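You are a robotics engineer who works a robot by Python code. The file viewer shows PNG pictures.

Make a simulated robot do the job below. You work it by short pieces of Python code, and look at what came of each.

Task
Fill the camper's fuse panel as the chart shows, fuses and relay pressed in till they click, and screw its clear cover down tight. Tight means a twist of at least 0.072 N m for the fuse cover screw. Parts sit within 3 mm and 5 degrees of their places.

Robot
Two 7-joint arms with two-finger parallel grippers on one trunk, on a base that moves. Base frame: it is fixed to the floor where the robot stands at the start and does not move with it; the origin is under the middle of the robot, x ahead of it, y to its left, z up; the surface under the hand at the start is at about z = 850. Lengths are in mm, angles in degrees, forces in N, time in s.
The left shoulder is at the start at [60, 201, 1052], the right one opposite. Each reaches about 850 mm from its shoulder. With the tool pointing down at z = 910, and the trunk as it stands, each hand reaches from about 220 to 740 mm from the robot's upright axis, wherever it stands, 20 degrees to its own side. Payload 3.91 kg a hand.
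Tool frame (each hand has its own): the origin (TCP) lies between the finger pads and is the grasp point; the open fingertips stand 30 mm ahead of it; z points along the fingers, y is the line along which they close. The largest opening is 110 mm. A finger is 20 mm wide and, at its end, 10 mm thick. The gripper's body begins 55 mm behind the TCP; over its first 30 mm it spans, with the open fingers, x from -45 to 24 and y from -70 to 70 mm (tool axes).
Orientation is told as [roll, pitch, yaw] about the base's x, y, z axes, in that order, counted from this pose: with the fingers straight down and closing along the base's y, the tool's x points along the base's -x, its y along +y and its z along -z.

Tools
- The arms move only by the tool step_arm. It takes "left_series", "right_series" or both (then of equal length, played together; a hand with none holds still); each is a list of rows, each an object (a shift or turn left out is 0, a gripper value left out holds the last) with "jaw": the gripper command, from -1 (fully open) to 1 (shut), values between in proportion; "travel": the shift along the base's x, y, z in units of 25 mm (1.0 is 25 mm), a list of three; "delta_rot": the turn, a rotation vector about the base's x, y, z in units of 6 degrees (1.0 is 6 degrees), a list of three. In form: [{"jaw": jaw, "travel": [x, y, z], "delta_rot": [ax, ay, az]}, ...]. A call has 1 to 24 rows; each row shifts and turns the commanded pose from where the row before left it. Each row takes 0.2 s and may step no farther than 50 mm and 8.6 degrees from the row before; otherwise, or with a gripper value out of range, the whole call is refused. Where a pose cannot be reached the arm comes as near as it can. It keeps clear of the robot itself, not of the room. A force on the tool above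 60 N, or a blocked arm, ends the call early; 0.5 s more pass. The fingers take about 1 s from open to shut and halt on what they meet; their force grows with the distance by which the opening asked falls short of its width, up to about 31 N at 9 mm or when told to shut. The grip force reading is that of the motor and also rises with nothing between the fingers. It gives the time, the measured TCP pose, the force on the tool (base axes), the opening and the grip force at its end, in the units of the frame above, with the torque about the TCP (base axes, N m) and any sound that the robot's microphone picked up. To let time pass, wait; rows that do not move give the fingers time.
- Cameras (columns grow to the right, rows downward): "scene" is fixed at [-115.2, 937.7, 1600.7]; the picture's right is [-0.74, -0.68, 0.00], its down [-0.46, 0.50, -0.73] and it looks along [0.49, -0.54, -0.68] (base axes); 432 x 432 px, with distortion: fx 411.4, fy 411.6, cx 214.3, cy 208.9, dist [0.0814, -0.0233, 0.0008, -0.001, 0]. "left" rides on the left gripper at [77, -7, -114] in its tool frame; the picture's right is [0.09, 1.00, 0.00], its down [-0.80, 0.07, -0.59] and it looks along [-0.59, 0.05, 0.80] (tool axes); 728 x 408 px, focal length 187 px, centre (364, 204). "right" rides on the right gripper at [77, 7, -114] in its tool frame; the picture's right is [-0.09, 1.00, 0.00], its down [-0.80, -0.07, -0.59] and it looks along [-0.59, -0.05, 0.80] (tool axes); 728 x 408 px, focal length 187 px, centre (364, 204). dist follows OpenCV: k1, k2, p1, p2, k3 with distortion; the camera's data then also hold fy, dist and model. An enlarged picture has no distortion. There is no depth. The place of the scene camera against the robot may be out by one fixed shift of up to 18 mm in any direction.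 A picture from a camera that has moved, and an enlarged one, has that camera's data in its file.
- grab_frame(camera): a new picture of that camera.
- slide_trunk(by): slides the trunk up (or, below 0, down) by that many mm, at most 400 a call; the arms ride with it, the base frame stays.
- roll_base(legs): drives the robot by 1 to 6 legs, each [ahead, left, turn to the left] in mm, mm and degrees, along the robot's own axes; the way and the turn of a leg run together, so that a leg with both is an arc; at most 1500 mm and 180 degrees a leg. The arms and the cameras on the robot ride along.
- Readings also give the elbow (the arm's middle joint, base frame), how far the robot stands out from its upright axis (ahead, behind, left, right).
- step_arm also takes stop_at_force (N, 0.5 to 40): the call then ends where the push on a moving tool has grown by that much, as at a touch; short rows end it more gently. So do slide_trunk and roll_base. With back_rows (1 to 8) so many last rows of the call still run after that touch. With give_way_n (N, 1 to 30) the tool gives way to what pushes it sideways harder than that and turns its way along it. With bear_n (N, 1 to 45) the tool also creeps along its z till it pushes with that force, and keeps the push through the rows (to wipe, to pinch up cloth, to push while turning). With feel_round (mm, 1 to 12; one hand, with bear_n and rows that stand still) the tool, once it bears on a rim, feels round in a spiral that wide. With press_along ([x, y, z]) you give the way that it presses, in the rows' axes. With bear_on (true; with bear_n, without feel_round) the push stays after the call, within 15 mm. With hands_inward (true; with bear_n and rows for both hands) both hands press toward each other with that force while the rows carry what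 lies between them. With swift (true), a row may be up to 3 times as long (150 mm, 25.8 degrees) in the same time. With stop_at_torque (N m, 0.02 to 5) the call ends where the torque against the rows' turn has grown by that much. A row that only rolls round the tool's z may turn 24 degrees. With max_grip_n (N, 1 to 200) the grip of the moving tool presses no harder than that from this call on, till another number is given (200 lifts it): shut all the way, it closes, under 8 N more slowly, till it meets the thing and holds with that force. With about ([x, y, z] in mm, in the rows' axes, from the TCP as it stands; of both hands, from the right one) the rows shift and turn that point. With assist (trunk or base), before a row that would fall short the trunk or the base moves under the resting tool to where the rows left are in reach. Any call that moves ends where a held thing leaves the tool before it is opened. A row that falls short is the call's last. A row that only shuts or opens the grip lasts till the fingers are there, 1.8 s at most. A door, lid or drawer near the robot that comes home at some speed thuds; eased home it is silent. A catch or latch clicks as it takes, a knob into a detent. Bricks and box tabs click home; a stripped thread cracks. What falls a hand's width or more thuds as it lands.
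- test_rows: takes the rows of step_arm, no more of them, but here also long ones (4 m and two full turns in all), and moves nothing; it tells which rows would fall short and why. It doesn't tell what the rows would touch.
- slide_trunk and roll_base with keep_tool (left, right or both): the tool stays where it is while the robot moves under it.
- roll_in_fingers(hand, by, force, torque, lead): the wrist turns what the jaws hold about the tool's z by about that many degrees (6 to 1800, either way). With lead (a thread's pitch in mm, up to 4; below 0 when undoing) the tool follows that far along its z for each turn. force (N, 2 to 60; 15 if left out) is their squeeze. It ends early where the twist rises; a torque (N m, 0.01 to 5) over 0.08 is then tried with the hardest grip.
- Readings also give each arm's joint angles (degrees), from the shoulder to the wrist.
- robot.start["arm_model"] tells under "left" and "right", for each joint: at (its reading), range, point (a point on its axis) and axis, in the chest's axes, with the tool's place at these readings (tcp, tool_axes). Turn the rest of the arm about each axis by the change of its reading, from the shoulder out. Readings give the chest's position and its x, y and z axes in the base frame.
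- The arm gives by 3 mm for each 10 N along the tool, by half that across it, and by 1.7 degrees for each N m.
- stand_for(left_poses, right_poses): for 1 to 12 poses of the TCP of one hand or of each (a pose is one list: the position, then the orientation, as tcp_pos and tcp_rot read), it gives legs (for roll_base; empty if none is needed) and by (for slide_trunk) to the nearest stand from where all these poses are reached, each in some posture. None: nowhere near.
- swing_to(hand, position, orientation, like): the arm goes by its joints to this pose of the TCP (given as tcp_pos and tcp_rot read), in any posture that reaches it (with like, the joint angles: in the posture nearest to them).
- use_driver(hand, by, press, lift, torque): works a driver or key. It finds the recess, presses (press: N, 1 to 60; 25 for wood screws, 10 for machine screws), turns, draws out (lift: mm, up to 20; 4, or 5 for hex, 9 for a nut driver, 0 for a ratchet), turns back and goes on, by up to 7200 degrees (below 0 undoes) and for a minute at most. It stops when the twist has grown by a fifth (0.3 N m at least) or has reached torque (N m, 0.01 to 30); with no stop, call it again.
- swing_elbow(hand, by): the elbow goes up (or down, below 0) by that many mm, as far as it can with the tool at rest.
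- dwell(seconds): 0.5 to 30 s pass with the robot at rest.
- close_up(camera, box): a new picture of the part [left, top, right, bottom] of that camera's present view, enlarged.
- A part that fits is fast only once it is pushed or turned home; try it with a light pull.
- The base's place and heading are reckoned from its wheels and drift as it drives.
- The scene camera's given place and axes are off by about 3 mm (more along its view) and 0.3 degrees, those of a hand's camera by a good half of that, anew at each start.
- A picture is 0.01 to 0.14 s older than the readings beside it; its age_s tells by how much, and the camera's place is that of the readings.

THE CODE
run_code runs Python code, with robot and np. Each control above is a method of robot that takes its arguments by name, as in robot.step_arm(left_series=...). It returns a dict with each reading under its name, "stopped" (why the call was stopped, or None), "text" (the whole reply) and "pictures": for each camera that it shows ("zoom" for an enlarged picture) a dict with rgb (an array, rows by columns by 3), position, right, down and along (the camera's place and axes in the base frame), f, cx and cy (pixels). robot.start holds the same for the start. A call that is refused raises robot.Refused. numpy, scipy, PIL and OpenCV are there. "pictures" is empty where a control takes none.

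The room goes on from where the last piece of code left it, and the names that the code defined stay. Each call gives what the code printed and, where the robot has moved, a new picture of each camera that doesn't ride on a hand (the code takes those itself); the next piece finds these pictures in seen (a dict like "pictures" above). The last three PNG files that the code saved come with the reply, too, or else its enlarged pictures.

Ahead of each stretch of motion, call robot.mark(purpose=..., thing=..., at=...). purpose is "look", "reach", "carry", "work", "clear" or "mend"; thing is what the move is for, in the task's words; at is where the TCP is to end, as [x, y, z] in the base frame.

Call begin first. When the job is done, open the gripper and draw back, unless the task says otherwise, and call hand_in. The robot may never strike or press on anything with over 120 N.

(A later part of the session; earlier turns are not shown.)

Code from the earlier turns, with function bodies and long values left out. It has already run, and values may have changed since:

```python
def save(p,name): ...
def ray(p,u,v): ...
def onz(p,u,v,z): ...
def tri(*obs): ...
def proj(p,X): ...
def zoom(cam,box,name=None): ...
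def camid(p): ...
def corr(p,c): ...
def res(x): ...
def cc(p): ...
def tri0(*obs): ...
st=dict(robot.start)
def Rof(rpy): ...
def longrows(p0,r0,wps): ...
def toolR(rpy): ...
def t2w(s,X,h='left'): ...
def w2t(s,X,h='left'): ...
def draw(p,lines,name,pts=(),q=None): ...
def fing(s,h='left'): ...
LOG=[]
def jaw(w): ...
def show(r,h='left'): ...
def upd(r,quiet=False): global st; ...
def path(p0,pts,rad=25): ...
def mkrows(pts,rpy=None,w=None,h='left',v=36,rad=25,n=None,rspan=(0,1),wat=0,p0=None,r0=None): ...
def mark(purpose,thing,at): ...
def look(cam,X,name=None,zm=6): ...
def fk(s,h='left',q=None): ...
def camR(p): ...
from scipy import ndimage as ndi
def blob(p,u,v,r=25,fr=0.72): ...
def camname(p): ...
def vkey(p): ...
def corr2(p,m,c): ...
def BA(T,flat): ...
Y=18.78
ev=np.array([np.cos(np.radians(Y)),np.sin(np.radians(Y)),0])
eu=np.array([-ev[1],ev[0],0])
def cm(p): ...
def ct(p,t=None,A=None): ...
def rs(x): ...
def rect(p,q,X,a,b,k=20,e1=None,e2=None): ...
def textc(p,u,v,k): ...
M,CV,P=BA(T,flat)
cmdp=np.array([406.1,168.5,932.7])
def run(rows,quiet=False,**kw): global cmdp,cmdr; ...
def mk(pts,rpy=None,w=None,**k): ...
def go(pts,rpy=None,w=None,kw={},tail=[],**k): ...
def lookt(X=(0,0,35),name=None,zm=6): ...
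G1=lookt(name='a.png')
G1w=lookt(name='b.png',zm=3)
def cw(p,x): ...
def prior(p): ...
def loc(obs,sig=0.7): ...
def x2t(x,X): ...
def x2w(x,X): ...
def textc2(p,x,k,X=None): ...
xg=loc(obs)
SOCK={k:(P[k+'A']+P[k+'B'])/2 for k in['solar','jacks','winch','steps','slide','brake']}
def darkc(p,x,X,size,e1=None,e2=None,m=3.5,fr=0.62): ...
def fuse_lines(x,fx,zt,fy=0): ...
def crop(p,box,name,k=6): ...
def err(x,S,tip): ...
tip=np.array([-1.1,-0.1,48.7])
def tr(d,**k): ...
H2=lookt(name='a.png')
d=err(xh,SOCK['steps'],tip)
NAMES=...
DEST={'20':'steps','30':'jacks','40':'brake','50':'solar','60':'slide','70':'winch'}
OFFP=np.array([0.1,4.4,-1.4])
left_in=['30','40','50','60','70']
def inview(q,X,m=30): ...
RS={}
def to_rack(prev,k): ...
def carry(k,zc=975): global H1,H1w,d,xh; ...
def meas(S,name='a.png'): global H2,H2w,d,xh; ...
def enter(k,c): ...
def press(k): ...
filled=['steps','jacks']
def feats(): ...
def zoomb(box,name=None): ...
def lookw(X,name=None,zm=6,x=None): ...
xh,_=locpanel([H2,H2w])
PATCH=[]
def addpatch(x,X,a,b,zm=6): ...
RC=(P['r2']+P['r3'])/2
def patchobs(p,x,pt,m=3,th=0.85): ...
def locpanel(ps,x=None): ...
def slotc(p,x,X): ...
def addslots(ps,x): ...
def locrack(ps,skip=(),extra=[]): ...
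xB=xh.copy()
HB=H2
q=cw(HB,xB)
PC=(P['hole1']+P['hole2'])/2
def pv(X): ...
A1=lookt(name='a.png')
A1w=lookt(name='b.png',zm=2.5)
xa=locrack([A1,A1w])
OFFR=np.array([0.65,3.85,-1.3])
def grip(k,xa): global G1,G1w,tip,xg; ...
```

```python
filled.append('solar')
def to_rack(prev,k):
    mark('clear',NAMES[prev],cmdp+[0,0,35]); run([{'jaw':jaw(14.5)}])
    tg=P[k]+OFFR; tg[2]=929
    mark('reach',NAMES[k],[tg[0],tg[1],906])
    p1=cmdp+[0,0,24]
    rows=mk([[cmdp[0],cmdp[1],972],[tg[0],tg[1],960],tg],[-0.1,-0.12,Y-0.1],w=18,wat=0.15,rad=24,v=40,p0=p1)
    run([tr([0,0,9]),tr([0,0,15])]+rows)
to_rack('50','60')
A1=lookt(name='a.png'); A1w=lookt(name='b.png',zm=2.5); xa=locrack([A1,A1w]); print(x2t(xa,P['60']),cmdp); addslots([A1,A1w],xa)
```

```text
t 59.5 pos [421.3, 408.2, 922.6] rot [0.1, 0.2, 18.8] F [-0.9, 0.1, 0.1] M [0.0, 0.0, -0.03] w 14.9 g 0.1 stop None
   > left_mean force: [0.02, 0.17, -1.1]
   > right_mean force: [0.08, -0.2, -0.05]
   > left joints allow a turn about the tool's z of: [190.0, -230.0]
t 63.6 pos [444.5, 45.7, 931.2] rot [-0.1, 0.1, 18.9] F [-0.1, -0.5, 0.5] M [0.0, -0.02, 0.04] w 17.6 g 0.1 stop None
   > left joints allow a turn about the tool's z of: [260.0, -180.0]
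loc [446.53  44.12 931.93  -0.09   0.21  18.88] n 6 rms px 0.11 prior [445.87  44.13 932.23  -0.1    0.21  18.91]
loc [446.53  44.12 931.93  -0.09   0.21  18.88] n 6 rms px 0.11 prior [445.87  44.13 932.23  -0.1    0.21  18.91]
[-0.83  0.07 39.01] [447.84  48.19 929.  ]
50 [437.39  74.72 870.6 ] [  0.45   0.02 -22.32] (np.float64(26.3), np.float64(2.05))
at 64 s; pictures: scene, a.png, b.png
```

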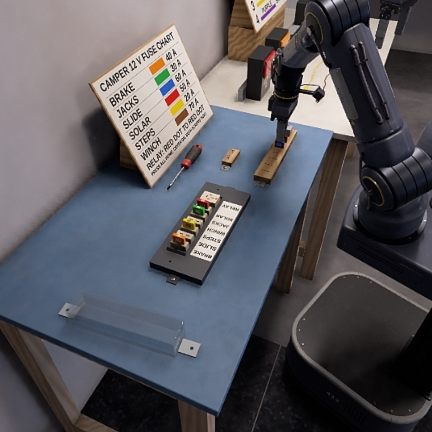

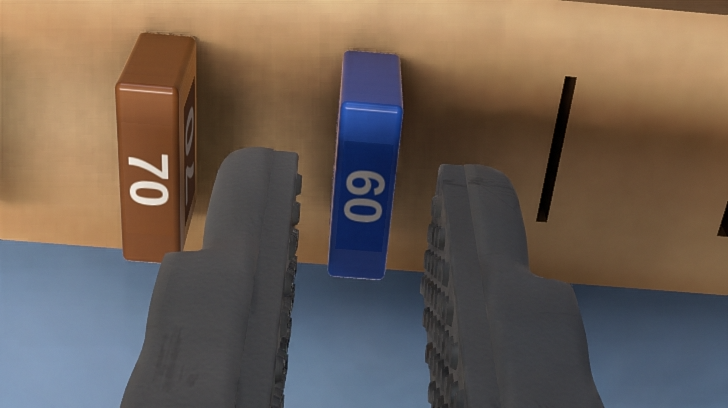

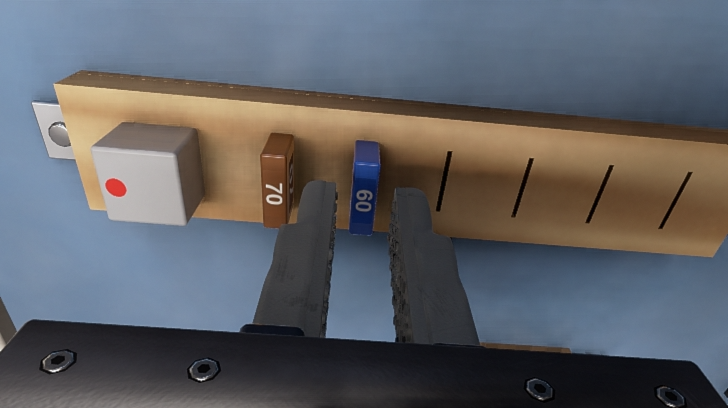

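```python
RLa=lookw([471,-27,897],None,6,xa); xRLa=xa.copy()
cmdr=np.array([-0.07,0.15,18.86])
grip('60',xa); RLb=lookw([471,-27,897],None,6,xg); xRLb=xg.copy(); carry('60',986)
```

```text
t 65.3 pos [446.4, 45.8, 907.4] rot [0.2, -0.2, 18.4] F [-1.1, -0.6, 0.8] M [0.0, -0.01, 0.0] w 8.2 g 31.0 stop None
   > left joints allow a turn about the tool's z of: [260.0, -180.0]
loc [447.09  44.41 908.42   0.2   -0.15  18.39] n 6 rms px 0.08 prior [447.39  44.97 907.64   0.21  -0.15  18.38]
loc [447.08  44.41 908.42   0.2   -0.15  18.39] n 6 rms px 0.08 prior [447.39  44.97 907.64   0.21  -0.15  18.38]
fuse in tool [-0.03 -0.15 15.5 ] [-0.26 -0.13 15.5 ] off [ 0.75  3.78 -2.4 ]
t 70.0 pos [384.4, 506.3, 939.4] rot [0.2, -0.2, 18.5] F [0.1, 0.0, -0.5] M [0.0, -0.01, -0.01] w 8.2 g 31.3 stop None
   > left joints allow a turn about the tool's z of: [170.0, -240.0]
loc [386.14 504.09 939.14   0.25  -0.16  18.4 ] n 13 rms px 0.17 prior [385.7  504.62 939.73   0.21  -0.15  18.49]
loc [386.12 504.09 939.15   0.24  -0.16  18.4 ] n 12 rms px 0.17 prior [385.7  504.62 939.73   0.21  -0.15  18.49]
slots 6 patches 6
to go  v 1.48  u -0.59  z -2.53
[387.88 508.65 938.72] off [ 1.76  4.56 -0.43]
at 70 s; pictures: scene, a.png, b.png, c.png
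```

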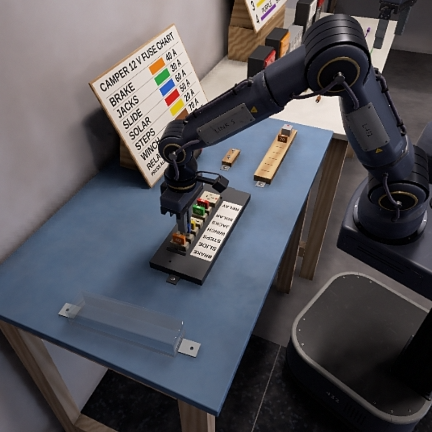

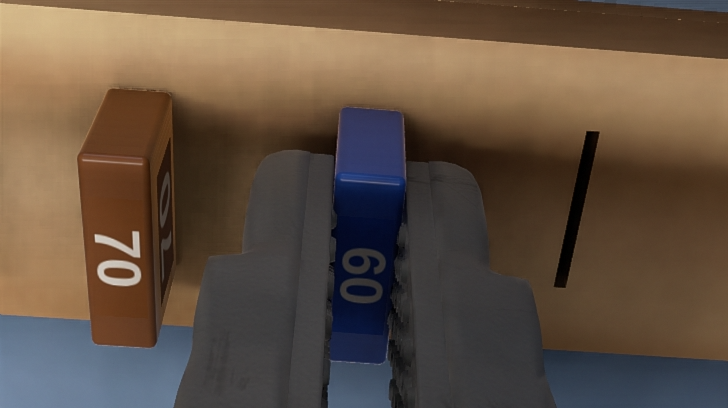

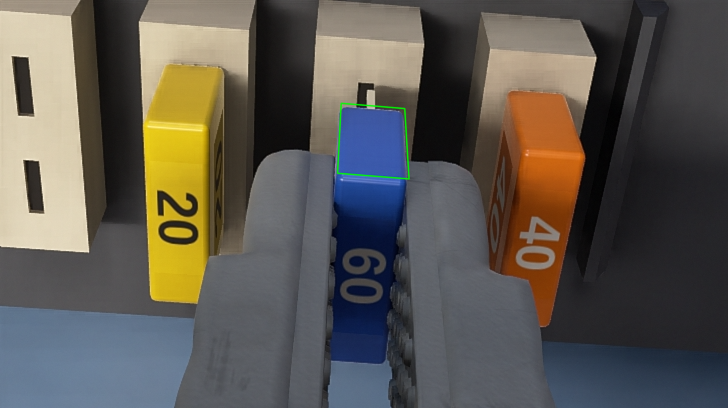

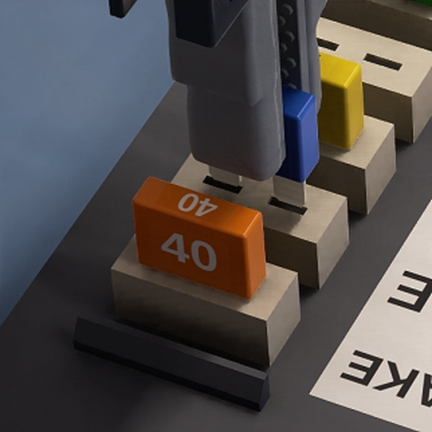

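```python
if enter('60',0.25*ev-0.35*eu): print(press('60'))
```

```text
t 71.1 pos [385.8, 505.9, 933.8] rot [0.3, -0.2, 18.5] F [-0.2, 1.2, 2.3] M [0.06, -0.01, 0.0] w 8.2 g 30.9 stop None
   > left joints allow a turn about the tool's z of: [170.0, -240.0]
loc [387.47 503.87 933.78   0.32  -0.17  18.44] n 15 rms px 0.17 prior [388.77 504.91 934.15   0.28  -0.16  18.52]
loc [387.48 503.86 933.75   0.33  -0.18  18.44] n 16 rms px 0.17 prior [388.77 504.91 934.15   0.28  -0.16  18.52]
slots 5 patches 11
to go  v 0.26  u -0.01  z 2.87
off [ 0.75  4.54 -1.86]
t 72.6 pos [384.9, 505.0, 923.0] rot [0.2, -0.3, 18.5] F [-1.1, 0.7, 13.8] M [0.0, 0.03, 0.03] w 8.2 g 31.2 stop None
   > left joints allow a turn about the tool's z of: [170.0, -240.0]
   > heard: snap
loc [387.66 504.06 924.14   0.26  -0.31  18.5 ] n 14 rms px 0.17 prior [389.26 504.69 925.49   0.23  -0.29  18.56]
loc [387.65 504.06 924.14   0.27  -0.31  18.51] n 15 rms px 0.17 prior [389.26 504.69 925.49   0.23  -0.29  18.56]
slots 4 patches 11
to go  v -0.08  u -0.09  z 12.48
off [ 0.58  4.34 -7.53]
t 73.3 pos [384.9, 505.0, 923.1] rot [0.2, -0.2, 18.5] F [2.3, 1.9, -6.8] M [0.08, -0.09, 0.08] w 8.2 g 30.9 stop None
   > left joints allow a turn about the tool's z of: [170.0, -240.0]
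loc [387.72 504.1  924.17   0.24  -0.22  18.5 ] n 14 rms px 0.17 prior [389.33 504.72 925.57   0.2   -0.2   18.55]
loc [387.71 504.1  924.16   0.24  -0.22  18.5 ] n 15 rms px 0.17 prior [389.33 504.72 925.57   0.2   -0.2   18.55]
slots 4 patches 11
to go  v -0.07  u -0.09  z 12.46
off [0.52 4.3  1.25]
True
at 73 s; pictures: scene, a.png, b.png, c.png
```

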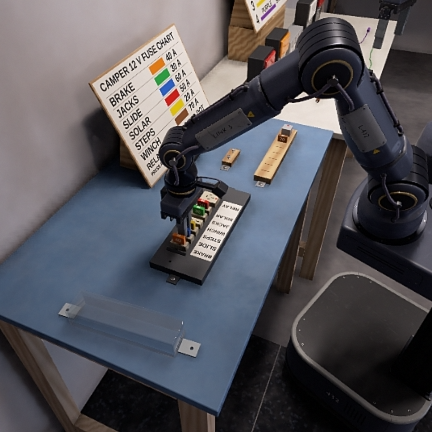

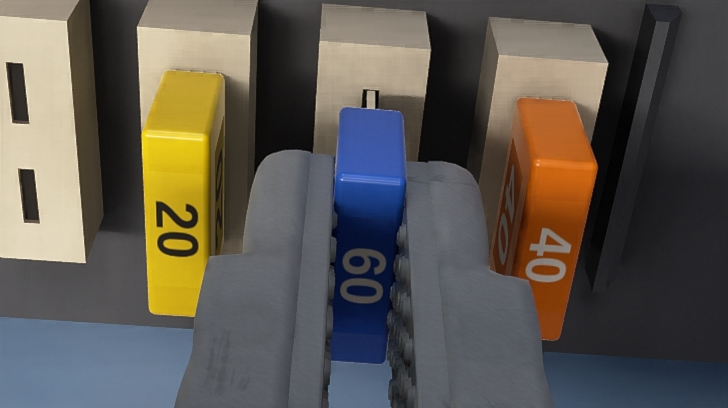

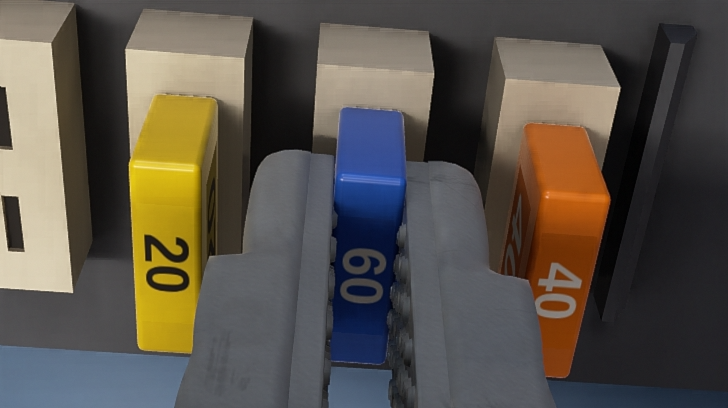

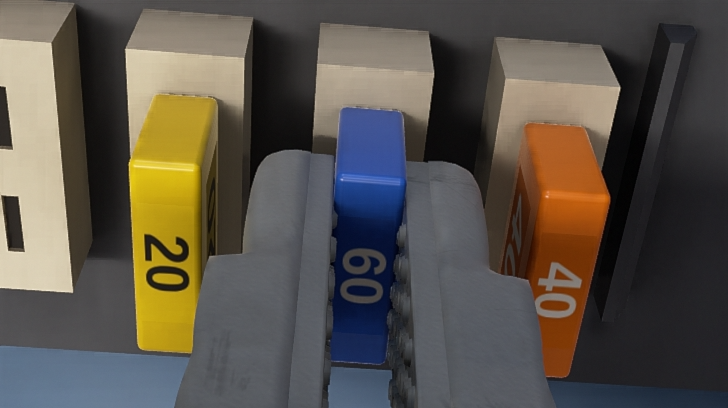

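```python
filled.append('slide')
cmdr=np.array([0.15,-0.13,18.55])
def to_rack(prev,k):
    mark('clear',NAMES[prev],cmdp+[0,0,35]); run([{'jaw':jaw(14.5)}])
    tg=P[k]+OFFR; tg[2]=929
    mark('reach',NAMES[k],[tg[0],tg[1],906])
    p1=cmdp+[0,0,24]
    rows=mk([[cmdp[0],cmdp[1],972],[tg[0],tg[1],960],tg],[0,0,Y],w=18,wat=0.15,rad=24,v=40,p0=p1)
    run([tr([0,0,9]),tr([0,0,15])]+rows)
P['70']=P['60']-32*eu
to_rack('60','70')
A1=lookt(name='a.png'); A1w=lookt(name='b.png',zm=2.5); xa=locrack([A1,A1w],skip=['70']); addslots([A1,A1w],xa)
X=onz(cw(A1,xa),*textc2(A1,xa,'70'),892.92); print(X,P['70'],x2t(xa,X))
```

```text
t 75.0 pos [385.3, 504.6, 923.1] rot [0.4, -0.3, 18.5] F [-0.2, 0.4, -0.4] M [-0.01, -0.04, 0.03] w 15.0 g 0.0 stop None
   > left_mean force: [-0.12, 0.05, 0.1]
   > right_mean force: [-0.15, -0.14, 0.37]
   > left joints allow a turn about the tool's z of: [170.0, -240.0]
t 79.5 pos [455.3, 12.7, 927.7] rot [-0.2, -0.1, 18.6] F [-0.1, 0.0, -0.4] M [-0.02, 0.01, 0.01] w 17.8 g 0.1 stop None
   > left joints allow a turn about the tool's z of: [260.0, -170.0]
loc [457.74  11.53 929.31  -0.18  -0.05  18.57] n 2 rms px 0.14 prior [457.7   11.11 928.85  -0.19  -0.04  18.58]
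loc [457.74  11.53 929.31  -0.18  -0.05  18.57] n 2 rms px 0.13 prior [457.7   11.11 928.85  -0.19  -0.04  18.58]
60 [447.64  44.56 870.6 ] [  0.45   0.22 -22.32] (np.float64(26.25), np.float64(2.0))
[457.77  14.68 892.92] [457.49  14.05 892.92] [-1.    3.09 36.38]
at 80 s; pictures: scene, a.png, b.png
```

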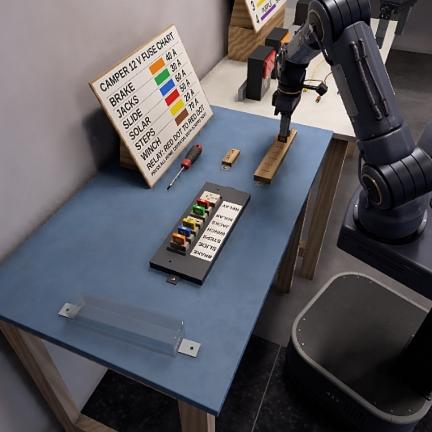

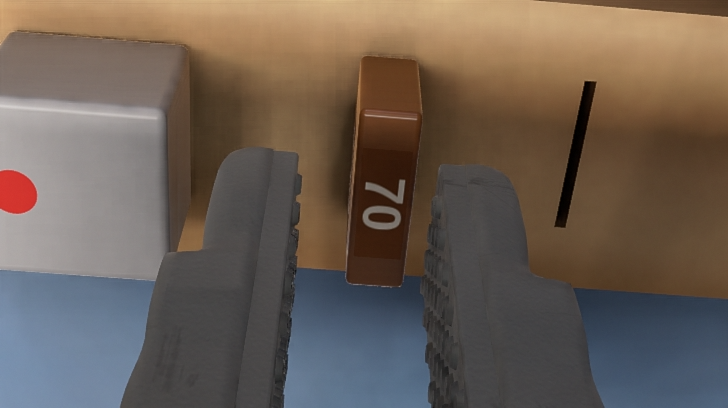

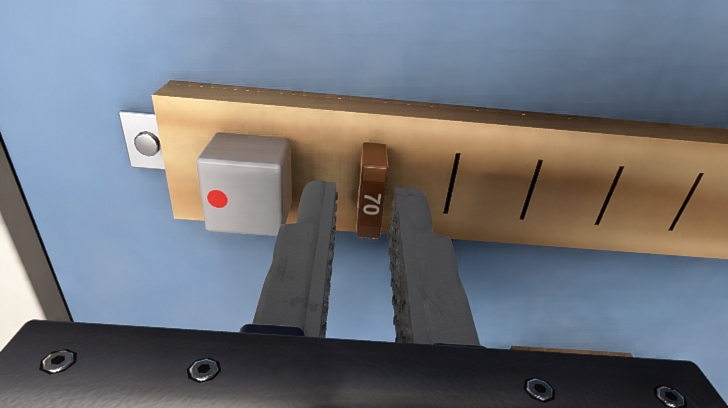

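```python
print([l['chest position'] for l in LOG[-8:]], st['robot x, y, heading'])
P['70']=np.array([457.8,14.6,892.92])
RLc=lookw([471,-27,897],None,6,xa); xRLc=xa.copy()
go([P['70']+[0,0,14.4]+OFFR+0.3*eu],[0,0,Y],v=12)
G1=lookt(name='a.png'); G1w=lookt(zm=2.5); xg=locrack([G1,G1w],skip=['70']); print(x2t(xg,P['70']),cmdp-xg[:3])
```

```text
[[2.4, -1.3, 1048.4], [2.4, -1.3, 1048.4], [1.5, 0.6, 1052.0], [1.4, 0.6, 1052.0], [0.5, -0.9, 1051.2], [0.7, 1.2, 1050.9], [2.0, 0.3, 1050.0], [3.0, -1.2, 1050.5]] [2.1, 2.4, -0.1]
t 80.6 pos [456.1, 14.8, 905.8] rot [-0.1, -0.1, 18.6] F [0.0, 1.3, 0.6] M [-0.02, 0.02, 0.02] w 17.8 g 0.1 stop None
   > left joints allow a turn about the tool's z of: [260.0, -170.0]
loc [458.24  13.75 907.62  -0.17  -0.05  18.72] n 3 rms px 0.78 prior [457.64  13.2  906.95  -0.13  -0.05  18.64]
loc [458.24  13.75 907.63  -0.17  -0.05  18.72] n 3 rms px 0.78 prior [457.64  13.2  906.95  -0.13  -0.05  18.64]
[ 0.15  0.99 14.71] [ 0.12  4.99 -1.61]
at 81 s; pictures: scene, a.png
```

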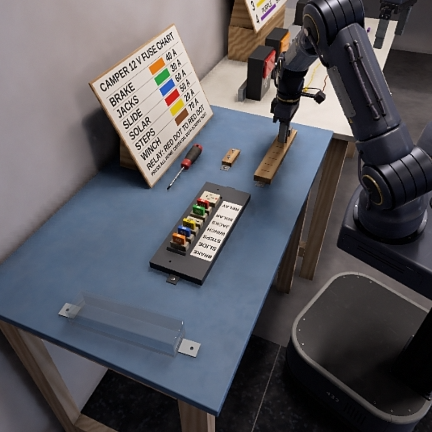

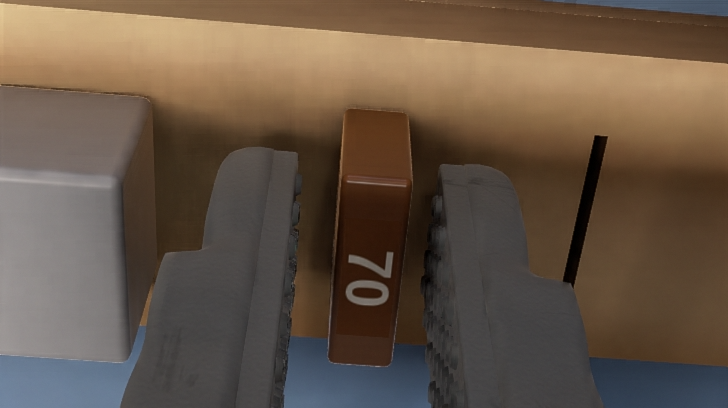

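```python
run([{'jaw':1.0}])
G1=lookt(name='a.png'); G1w=lookt(zm=2.5); G1v=lookt((0,65,37),zm=4); k='70'
xg=locrack([G1,G1w,G1v],skip=[k]); f=x2t(xg,P[k]); f2=onz(ct(G1),*textc2(G1,xg,k),f[2]); print('fuse in tool',f,f2,'off',cmdp-xg[:3])
RLd=lookw([471,-27,890],None,6,xg); xRLd=xg.copy()
tip=np.array([f2[0],-0.05,f[2]+34.3]); left_in.remove(k)
assert 6.5<st['left_grip_width']<9.5
carry('70',986)
```

```text
t 81.4 pos [456.4, 15.1, 906.1] rot [-0.1, 0.0, 18.6] F [0.5, -0.1, 0.1] M [0.03, -0.01, -0.01] w 7.8 g 31.0 stop None
   > left_mean force: [-0.03, 0.5, -0.06]
   > right_mean force: [0.01, 0.13, -0.49]
   > left joints allow a turn about the tool's z of: [260.0, -170.0]
loc [458.12  14.02 907.55  -0.08   0.02  18.62] n 8 rms px 0.14 prior [457.93  13.48 907.31  -0.11   0.02  18.65]
loc [458.12  14.02 907.55  -0.09   0.02  18.63] n 8 rms px 0.13 prior [457.93  13.48 907.31  -0.11   0.02  18.65]
fuse in tool [ 0.11  0.68 14.63] [ 0.08  0.19 14.63] off [ 0.23  4.72 -1.53]
t 86.2 pos [402.8, 456.8, 940.3] rot [-0.1, 0.0, 18.6] F [-0.2, 1.0, -0.2] M [-0.01, -0.01, -0.03] w 7.8 g 31.4 stop None
   > left joints allow a turn about the tool's z of: [180.0, -240.0]
loc [404.41 454.68 940.18  -0.1    0.01  18.62] n 18 rms px 0.09 prior [404.38 455.3  938.78  -0.08  -0.    18.64]
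loc [404.42 454.68 940.18  -0.09   0.01  18.62] n 18 rms px 0.08 prior [404.38 455.3  938.78  -0.08  -0.    18.64]
slots 8 patches 10
to go  v 0.62  u 0.41  z -4.43
[405.   459.59 937.86] off [ 0.57  4.91 -2.33]
at 86 s; pictures: scene, a.png, b.png, c.png
```

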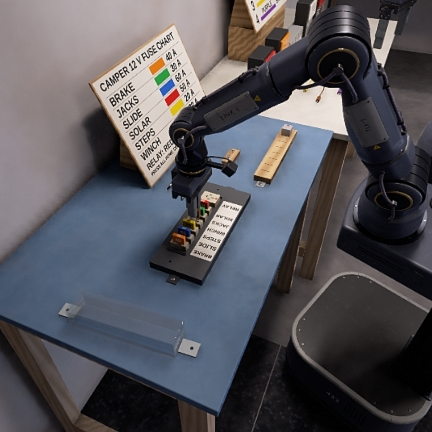

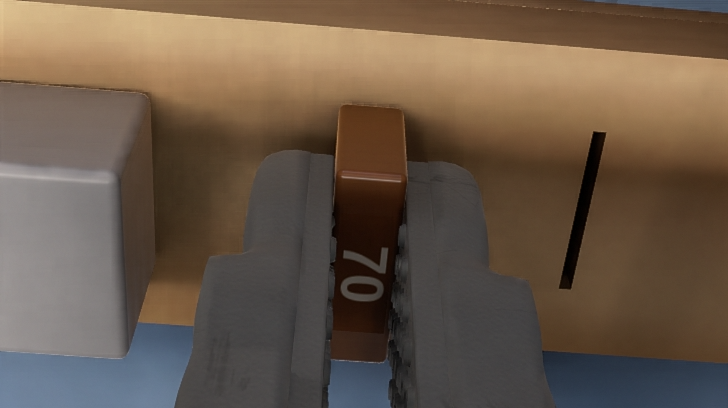

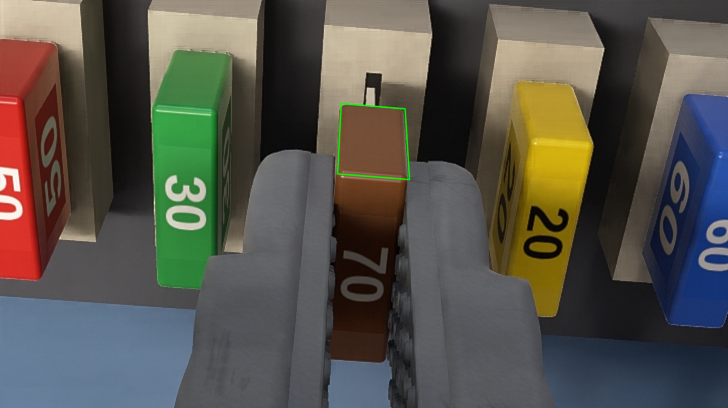

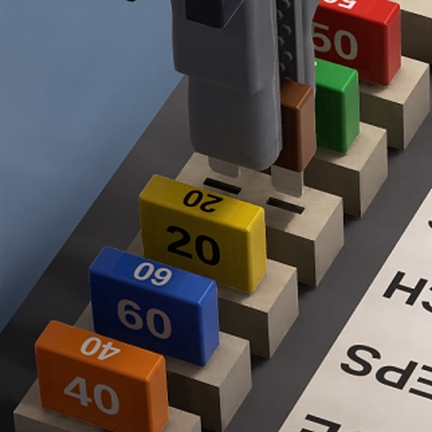

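```python
d[2]+=0.8
if enter('70',d*0.15): print(press('70'))
```

```text
t 87.3 pos [402.3, 457.0, 932.2] rot [0.1, -0.2, 18.6] F [0.2, 3.1, 2.7] M [0.15, 0.08, 0.02] w 7.8 g 31.3 stop None
   > left joints allow a turn about the tool's z of: [180.0, -240.0]
loc [404.72 455.18 933.43   0.06  -0.09  18.67] n 20 rms px 0.09 prior [403.48 458.08 932.07   0.07  -0.1   18.68]
loc [404.74 455.18 933.42   0.06  -0.09  18.67] n 21 rms px 0.07 prior [403.48 458.08 932.07   0.07  -0.1   18.68]
slots 8 patches 13
to go  v 0.08  u -0.10  z 2.34
off [ 0.33  4.5  -3.49]
t 88.7 pos [403.1, 456.4, 923.1] rot [0.3, -0.4, 18.7] F [0.5, 2.8, 17.4] M [0.13, 0.04, 0.03] w 7.8 g 30.9 stop None
   > left joints allow a turn about the tool's z of: [180.0, -240.0]
   > heard: snap
loc [405.   455.07 923.57   0.3   -0.39  18.7 ] n 20 rms px 0.09 prior [405.28 455.22 922.67   0.31  -0.4   18.71]
loc [405.01 455.06 923.57   0.31  -0.39  18.7 ] n 20 rms px 0.08 prior [405.28 455.22 922.67   0.31  -0.4   18.71]
slots 7 patches 13
to go  v -0.40  u -0.10  z 12.18
off [ 0.05  4.61 -9.45]
t 89.4 pos [403.2, 456.7, 923.2] rot [0.1, -0.1, 18.6] F [1.8, 1.7, -2.9] M [0.07, -0.05, 0.04] w 7.8 g 30.5 stop None
   > left joints allow a turn about the tool's z of: [180.0, -240.0]
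loc [405.18 455.35 923.58   0.03  -0.05  18.69] n 20 rms px 0.07 prior [404.65 455.63 922.69   0.04  -0.05  18.66]
loc [405.18 455.35 923.58   0.02  -0.05  18.68] n 20 rms px 0.06 prior [404.65 455.63 922.69   0.04  -0.05  18.66]
slots 7 patches 13
to go  v -0.37  u -0.09  z 12.18
off [-0.12  4.32 -0.66]
True
at 89 s; pictures: scene, a.png, b.png, c.png
```

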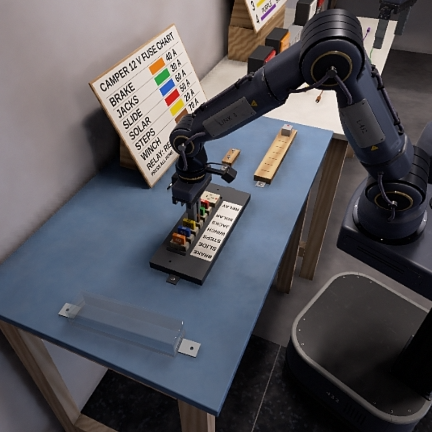

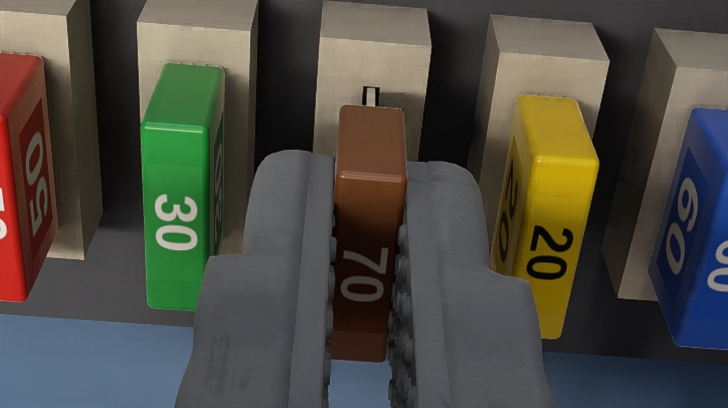

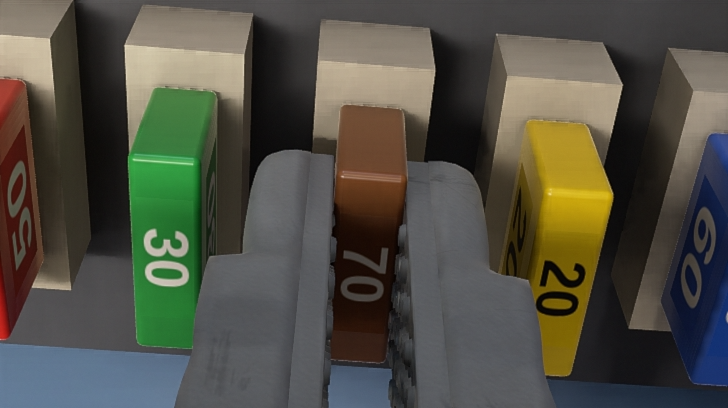

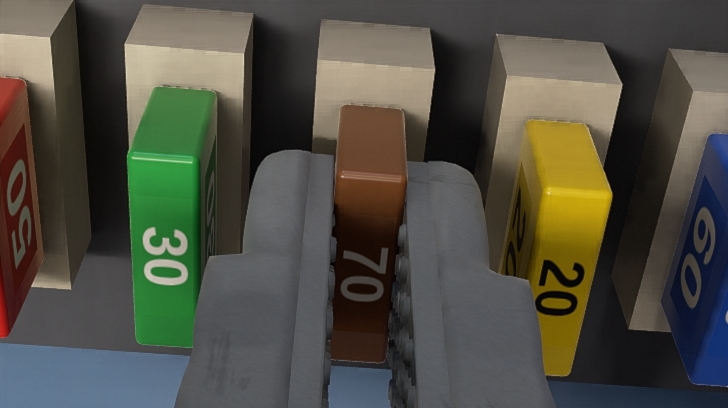

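```python
save(RLa,'a.png');save(RLc,'b.png');save(RLd,'c.png')
```

```text
at 89 s; pictures: a.png, b.png, c.png
```

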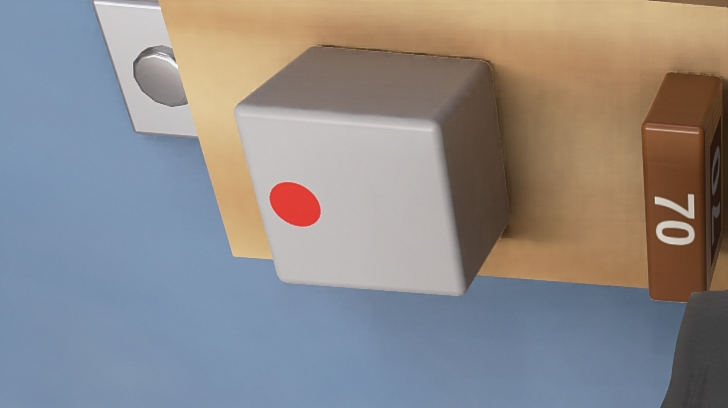

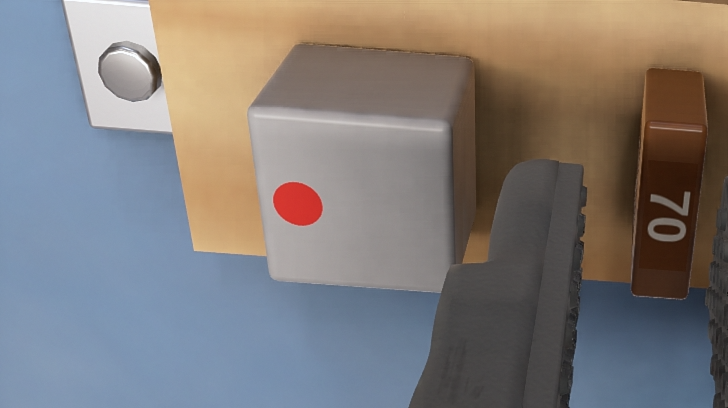

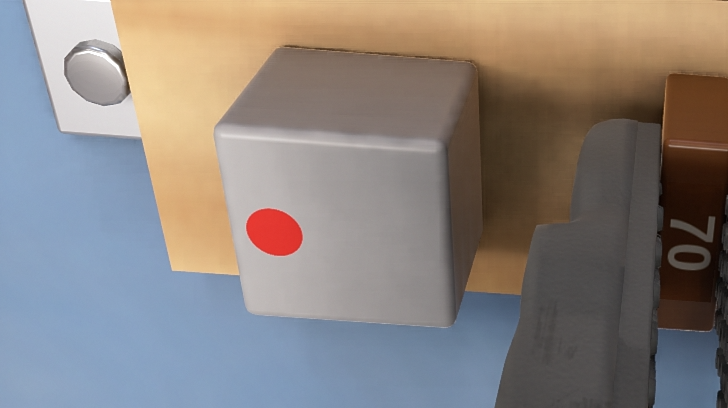

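```python
filled.append('winch')
def redc(p,uv,r=45):
    im=np.asarray(p['rgb'],float); m=(im[...,0]>1.9*im[...,1])&(im[...,0]>1.9*im[...,2])
    yy,xx=np.nonzero(m); k=np.hypot(xx-uv[0],yy-uv[1])<r
    return xx[k].mean()+.5,yy[k].mean()+.5
o=[]
for p,x in[(RLa,xRLa),(RLb,xRLb),(RLc,xRLc),(RLd,xRLd)]:
    q=cw(p,x); o.append((q,*redc(p,proj(q,P['rdot']))))
RD,e=tri(*o); print(RD,e)
for p,x,c in[(RLa,xRLa,[(233,108),(443,123),(464,297),(277,282)]),(RLd,xRLd,[(214,126),(449,141),(452,328),(246,315)])]:
    Xs=np.array([onz(cw(p,x),*uv,RD[2]-0.3) for uv in c]); print((Xs-RD)@np.array([ev,eu]).T,Xs.mean(0),(Xs.mean(0)-RS['60'])@np.array([ev,eu]).T)
RB2,e=tri((cw(RLa,xRLa),158,80),(cw(RLc,xRLc),127,75),(cw(RLd,xRLd),93,77)); print(RB2,e)
RC3,e=tri((cw(RLa,xRLa),233,256),(cw(RLc,xRLc),193.5,250),(cw(RLd,xRLd),172.5,269.5)); print(RC3,e)
wps=[([405,459,972],[0,0,Y]),([472,-23,960],[0,0,Y+90]),([472,-23,905],[0,0,Y+90]),([472,-23,975],[0,0,Y+90]),([435,371,975],[0,0,Y])]
print(robot.test_rows(left_series=longrows(cmdp,cmdr,wps))['text'])
print(LOG[-6]['left_joint angles'],LOG[-6]['left_elbow'],st['right_tcp_pos'])
```

```text
[474.06 -35.53 898.23] [0.1, 0.03, 0.08, 0.06]
[[-13.42  -5.35]
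 [-13.8   22.41]
 [ 13.48  21.51]
 [ 13.37  -5.75]] [471.33 -27.79 897.93] [ -0.86 -76.13]
[[-13.91  -5.23]
 [-14.31  22.16]
 [ 13.08  21.3 ]
 [ 13.28  -5.63]] [471.   -27.96 897.93] [ -1.23 -76.19]
[484.12 -70.93 862.42] [0.22, 0.14, 0.22]
[506.05 -53.   872.19] [0.16, 0.08, 0.09]
every row is in reach
[-25.6, 45.8, 1.0, 94.9, -24.2, 50.9, 62.2] [277.9, 184.2, 1307.7] [306.9, -200.9, 1175.4]
at 89 s; pictures: scene
```

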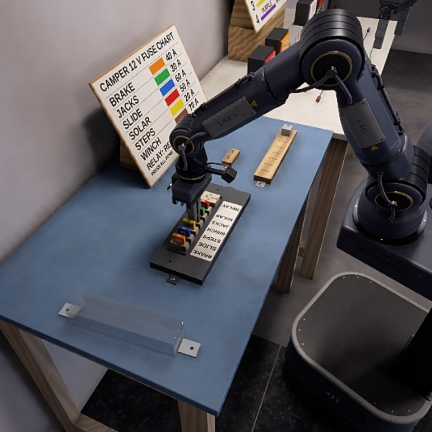

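```python
RLC=np.array([471.8,-27.6,897.6])
mark('clear',NAMES['70'],cmdp+[0,0,35]); run([{'jaw':jaw(14.5)}])
tg=RLC+[0.4,4.5,-1.3]; tg[2]=937
mark('reach','relay',[tg[0],tg[1],907])
rows=mk([[cmdp[0],cmdp[1],975],[tg[0],tg[1],970],tg],[0,0,Y+90.1],w=42,wat=0.15,rad=24,v=36,p0=cmdp+[0,0,24],rspan=(0.06,0.94))
run([tr([0,0,9]),tr([0,0,15])]+rows)
A1=lookt(name='a.png'); A1w=lookt(name='b.png',zm=2.5); print(prior(A1),cmdp,st['left_joint angles'])
look('scene',RLC,'c.png',6);
```

```text
t 90.1 pos [403.2, 456.0, 923.7] rot [0.1, -0.1, 18.6] F [0.5, -0.3, 0.9] M [-0.01, -0.04, -0.02] w 15.1 g 0.0 stop None
   > left_mean force: [1.03, 1.22, -1.42]
   > right_mean force: [0.04, 0.29, -0.1]
   > left joints allow a turn about the tool's z of: [180.0, -240.0]
t 95.1 pos [472.0, -26.3, 936.9] rot [0.0, -0.1, 108.9] F [-0.6, -0.4, 0.4] M [0.01, -0.03, -0.02] w 41.9 g 0.1 stop None
   > left joints allow a turn about the tool's z of: [350.0, -70.0]
[473.21 -23.89 937.58  -0.06  -0.02 108.97] [472.2 -23.1 937. ] [-40.1, 49.1, -14.4, 85.5, -7.9, 56.5, 143.5]
at 95 s; pictures: scene, a.png, b.png, c.png
```

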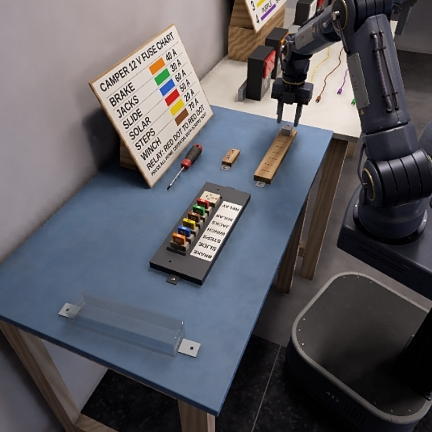

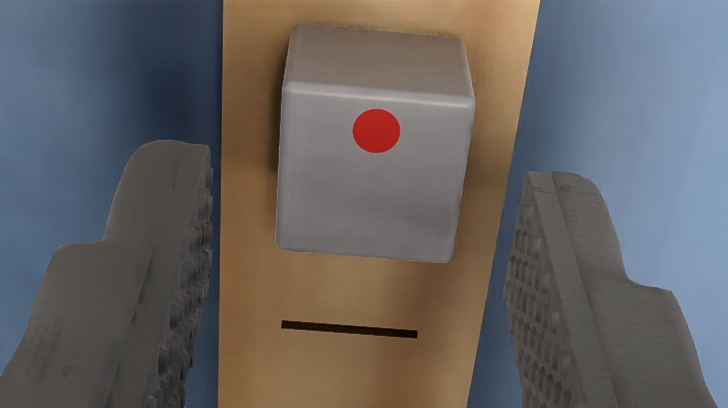

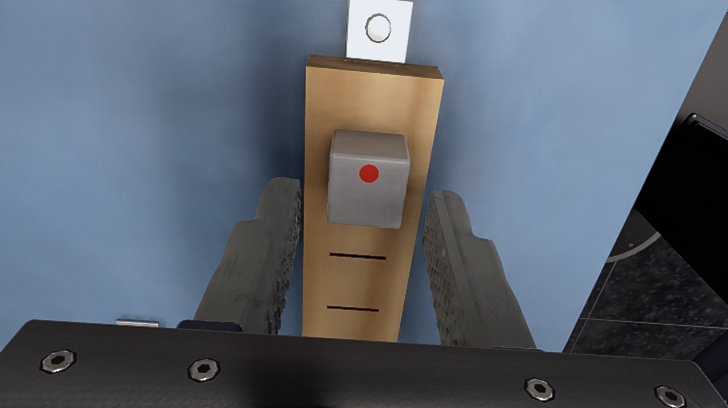

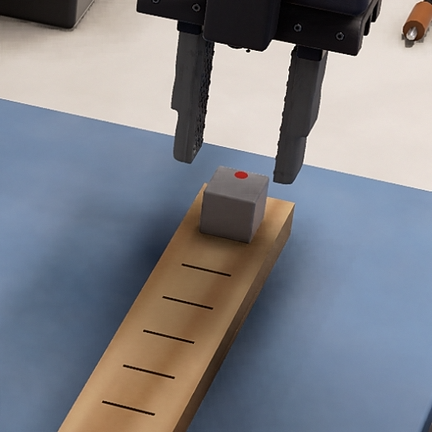

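```python
RS['70']=RS['60']-32*eu
xa=locrack([A1,A1w],extra=[(A1w,378,28,RB2),(A1w,306,66,RC3),(A1,*redc(A1,(376,131)),RD)])
print('relay in tool',x2t(xa,RLC),'off',cmdp-xa[:3])
zt=x2t(xa,RLC)[2]
Xs=np.array([onz(ct(A1),*uv,zt) for uv in [(282,83),(476,98),(453,264),(276,249)]]);print(Xs,Xs.mean(0))
for z in (zt+25,zt+26,zt+27): print(np.array([onz(ct(A1),*uv,z) for uv in [(293,24),(465,36)]]))
print([onz(cw(A1,xa),*uv,870.6) for uv in[(222,50),(533,50),(219,400),(470,400)]])
```

```text
loc [471.41 -24.81 934.29  -0.09   0.04 108.47] n 6 rms px 2.57 prior [473.21 -23.89 937.58  -0.06  -0.02 108.97]
loc [471.41 -24.81 934.29  -0.09   0.04 108.48] n 6 rms px 2.57 prior [473.21 -23.89 937.58  -0.06  -0.02 108.97]
relay in tool [ 2.75  0.57 36.69] off [0.79 1.71 2.71]
[[ 16.68 -12.74  36.69]
 [ 16.85  14.12  36.69]
 [ -9.89  14.45  36.69]
 [ -9.61 -12.57  36.69]] [ 3.51  0.81 36.69]
[[ 16.18 -12.58  61.69]
 [ 16.62  14.33  61.69]]
[[ 15.82 -12.61  62.69]
 [ 16.27  14.45  62.69]]
[[ 15.47 -12.65  63.69]
 [ 15.92  14.56  63.69]]
[array([497.29, -27.04, 870.6 ]), array([451.79, -46.82, 870.6 ]), array([474.73,  40.17, 870.6 ]), array([429.43,  20.42, 870.6 ])]
at 95 s; pictures: none, as the robot has not moved
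```

```python
B=[onz(cw(RLa,xRLa),158,80,856.8),onz(cw(RLc,xRLc),127,75,856.8),onz(cw(RLd,xRLd),93,77,856.8)];print(B); RB2=np.mean(B,0)
B=[onz(cw(RLa,xRLa),233,256,870.5),onz(cw(RLc,xRLc),193.5,250,870.5),onz(cw(RLd,xRLd),172.5,269.5,870.5)];print(B); RC3=np.mean(B,0)
xa=locrack([A1,A1w],extra=[(A1w,378,29,RB2),(A1w,306,66,RC3)])
X,e=tri(*o,(cw(A1,xa),*redc(A1,(376,131)))); print(X,e); RD=X
zt=x2t(xa,RD)[2]
Xs=np.array([onz(ct(A1),*uv,zt) for uv in [(282,83),(476,98),(453,264),(276,249)]]);print(Xs,Xs.mean(0),x2w(xa,Xs.mean(0)),x2t(xa,RD))
for z in (zt+25,zt+26,zt+27): print(np.array([onz(ct(A1),*uv,z) for uv in [(293,24),(465,36)]]))
print([(onz(cw(A1,xa),*uv,870.6)-RS['60'])@ev for uv in[(222,50),(533,50),(219,400),(470,400)]]); print('off',cmdp-xa[:3])
```

```text
[array([487.74, -73.55, 856.8 ]), array([487.11, -72.45, 856.8 ]), array([487.46, -73.07, 856.8 ])]
[array([507.54, -53.71, 870.5 ]), array([507.15, -53.37, 870.5 ]), array([507.31, -53.38, 870.5 ])]
loc [472.99 -27.28 938.02  -0.05  -0.01 108.91] n 5 rms px 0.29 prior [473.21 -23.89 937.58  -0.06  -0.02 108.97]
loc [472.98 -27.28 938.02  -0.05  -0.01 108.91] n 5 rms px 0.29 prior [473.21 -23.89 937.58  -0.06  -0.02 108.97]
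[474.9  -35.85 897.04] [0.13, 0.14, 0.26, 0.08, 0.11]
[[ 14.92 -12.94  40.98]
 [ 15.1   14.7   40.98]
 [-12.41  15.04  40.98]
 [-12.13 -12.76  40.98]] [ 1.37  1.01 40.98] [472.5  -28.89 897.04] [ 8.73  1.   40.98]
[[ 14.67 -12.74  65.98]
 [ 15.12  14.83  65.98]]
[[ 14.31 -12.78  66.98]
 [ 14.77  14.95  66.98]]
[[ 13.96 -12.82  67.98]
 [ 14.42  15.07  67.98]]
[np.float64(25.061172263029203), np.float64(-25.39663102297844), np.float64(24.80831166045855), np.float64(-25.46745303624749)]
off [-0.78  4.18 -1.02]
at 95 s; pictures: none, as the robot has not moved
```

```python
RLC=x2w(xa,[0.8,1.0,41.2])
go([np.r_[RLC[:2],906.8]+[-0.3,4.2,-1.2]],None,v=12,tail=[{'jaw':1.0}])
G1=lookt(name='a.png'); G1w=lookt((15,0,45),name='b.png',zm=2.5)
x0=prior(G1); print(proj(cw(G1w,x0),RB2),proj(cw(G1w,x0),RC3))
```

```text
t 97.2 pos [470.4, -26.3, 906.2] rot [0.1, -0.2, 108.9] F [-1.2, 0.3, 1.7] M [-0.01, 0.03, 0.0] w 26.9 g 31.3 stop None
   > left joints allow a turn about the tool's z of: [350.0, -70.0]
[374.61  91.73] [288.03 136.58]
at 97 s; pictures: scene, a.png, b.png
```

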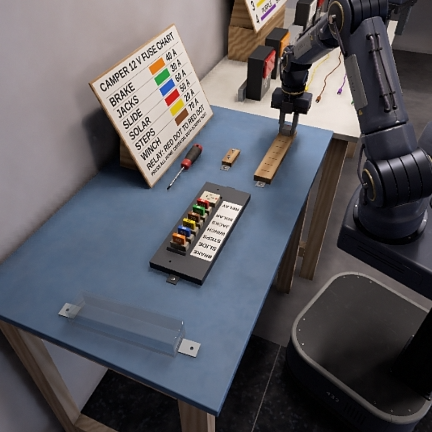

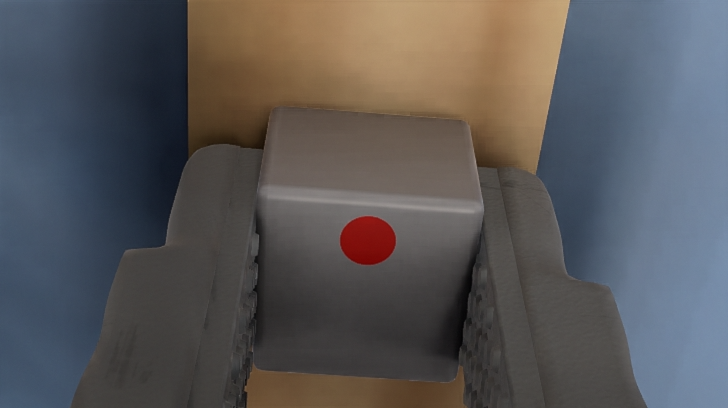

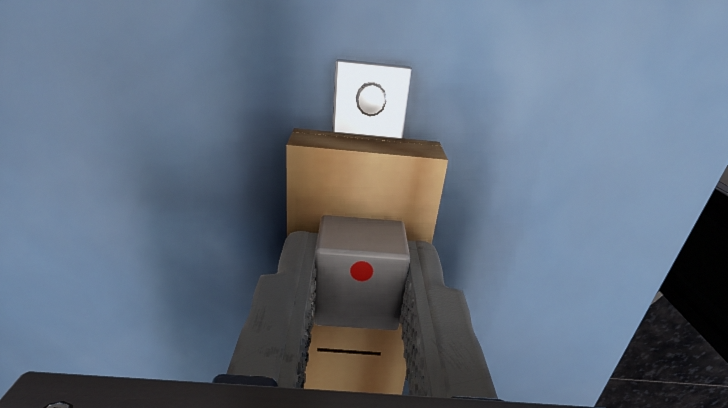

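```python
RC4=onz(cw(A1w,xa),443.5,78.5,870.5)
xg=loc([(G1w,371.5,100.5,RB2),(G1w,286.5,144,RC3),(G1w,447.5,159,RC4),(G1w,349,352,RS['70']),(G1,*redc(G1,(368,240)),RD)])
zt=x2t(xg,RLC)[2]; print(x2t(xg,RLC),onz(ct(G1),*redc(G1,(368,240)),zt-0.2))
Xs=np.array([onz(ct(G1),*uv,zt) for uv in [(256,186),(485,204),(458,384),(252,368)]]);print(Xs,Xs.mean(0))
print(np.array([onz(ct(G1),*uv,zt+26) for uv in [(270,106),(470,121)]]))
tip=np.array([x2t(xg,RLC)[0],-0.05,zt+26+11.5])
SOCK['relay']=RC; NAMES['relay']='relay'; DEST['relay']='relay'
S=RC; tg=S+tip[0]*ev-tip[1]*eu+[0,0,tip[2]+5]+OFFP
mark('carry','relay to RELAY socket',tg-[0,0,16])
p1=cmdp+[0,0,20]
run([tr([0,0,7]),tr([0,0,13])]+mk([[cmdp[0],cmdp[1],970],[tg[0],tg[1],972],tg],[0,0,Y],rad=22,v=34,p0=p1,rspan=(0.04,0.94)))
H1=lookt(name='a.png'); H1w=lookt(name='b.png',zm=3); xh,_=locpanel([H1,H1w]); d=err(xh,S,tip); print(cmdp,'off',cmdp-xh[:3])
S6=look('scene',S+[0,0,10],'c.png',12)
```

```text
loc [472.14 -28.54 907.6    0.15  -0.08 108.94] n 5 rms px 0.76 prior [471.57 -25.99 906.29   0.06  -0.14 108.95]
[-0.1  -0.26 10.78] [ 7.89 -0.09 10.58]
[[ 14.09 -14.14  10.78]
 [ 14.09  13.63  10.78]
 [-13.34  14.03  10.78]
 [-13.09 -13.93  10.78]] [ 0.44 -0.1  10.78]
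[[ 13.15 -14.27  36.78]
 [ 13.37  13.78  36.78]]
t 102.0 pos [434.7, 370.4, 939.5] rot [-0.1, 0.0, 19.1] F [0.9, 0.5, 0.2] M [-0.01, -0.02, 0.0] w 26.9 g 31.0 stop None
   > left joints allow a turn about the tool's z of: [200.0, -230.0]
loc [435.51 367.1  940.38  -0.09   0.04  19.11] n 7 rms px 0.07 prior [436.26 368.04 939.08  -0.09   0.03  19.1 ]
loc [435.51 367.09 940.39  -0.09   0.04  19.11] n 7 rms px 0.07 prior [436.26 368.04 939.08  -0.09   0.03  19.1 ]
slots 0 patches 7
to go  v -0.72  u 0.44  z -5.28
[434.78 371.6  938.7 ] off [-0.73  4.5  -1.68]
at 102 s; pictures: scene, a.png, b.png, c.png
```

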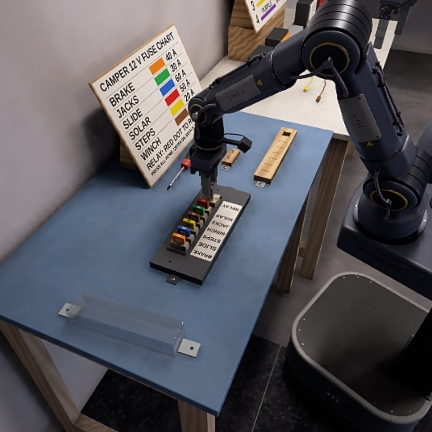

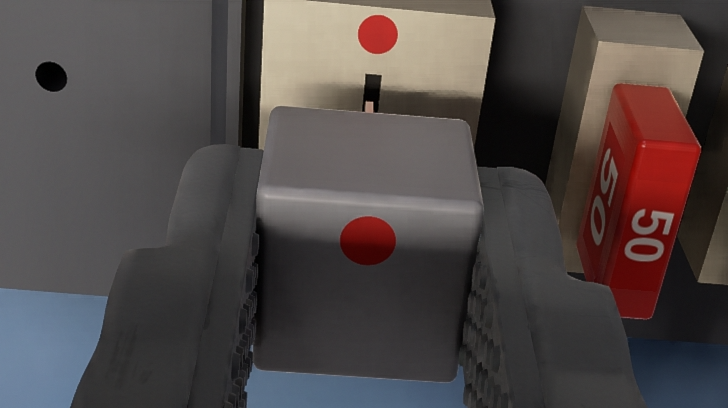

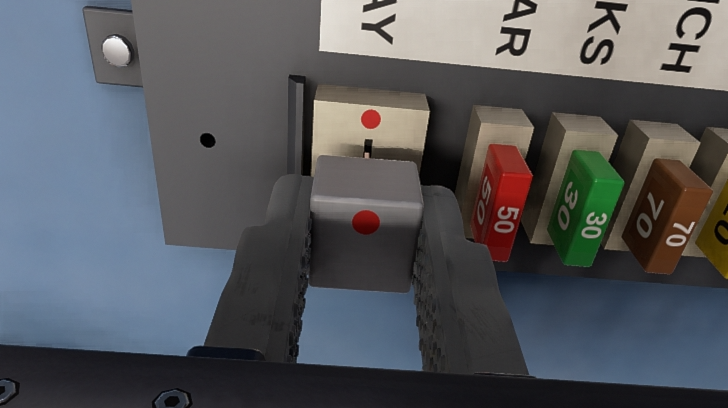

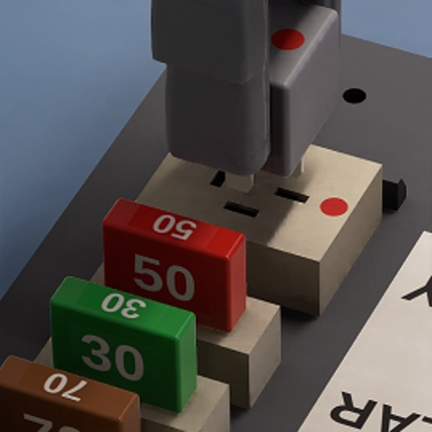

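```python
def holec(p,x,X,R=2.55,m=3):
    q=cw(p,x)
    if not inview(q,X,25): return None
    im,W=rect(p,q,X,R+m,R+m); g=im.astype(float).mean(2); lab,n=ndi.label(g<0.55*np.percentile(g,70))
    for i in range(1,n+1):
        yy,xx=np.nonzero(lab==i); ea=(np.ptp(yy)+1)/20; eb=(np.ptp(xx)+1)/20
        if abs(ea-2*R)<0.7 and abs(eb-2*R)<0.7: return (p,*proj(q,W[yy,xx].mean(0)),X)
def locpanel(ps,x=None):
    x=prior(ps[0]) if x is None else x
    ps=list(ps)+[lookt((30,0,65),None,3)]
    for m in(4,2):
        o=[holec(p,x,P[k]) for p in ps for k in('hole1','hole2')]; o=[a for a in o if a]
        if m==2 and 'relay' not in filled: o.append((ps[0],*redc(ps[0],proj(cw(ps[0],x),P['dot']),35),P['dot']))
        o2=[a for a in (patchobs(p,x,pt,m) for p in ps for pt in PATCH) if a]
        x=loc(o+o2)
    print('holes',len(o),'patches',len(o2))
    return x,o
xh,_=locpanel([H1,H1w]); d=err(xh,S,tip); print('off',cmdp-xh[:3])
for z in(46,47,48.3): print(onz(ct(H1),369.3,101,z))
pins=[[x2w(xh,tip+np.array(X)) for X in [(a-da,b-db,-11.5),(a-da,b-db,0),(a+da,b+db,0),(a+da,b+db,-11.5)]] for a,b,da,db in[(7.95,0,3.15,0),(0,8.4,3.15,0)]]
S6z=look('scene',S+[0,0,5],'b.png',24); draw(S6z,pins,'a.png',q=cm(S6z),pts=[P['r1'],P['r3'],P['dot']])
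```

```text
loc [435.55 367.25 940.06  -0.07   0.04  19.13] n 10 rms px 0.17 prior [436.26 368.04 939.08  -0.09   0.03  19.1 ]
loc [435.62 367.23 940.08  -0.06   0.06  19.15] n 11 rms px 0.22 prior [436.26 368.04 939.08  -0.09   0.03  19.1 ]
holes 4 patches 7
to go  v -0.84  u 0.32  z -4.98
off [-0.84  4.37 -1.38]
[11.22 -0.23 46.  ]
[10.8  -0.19 47.  ]
[10.25 -0.14 48.3 ]
at 102 s; pictures: b.png, a.png
```

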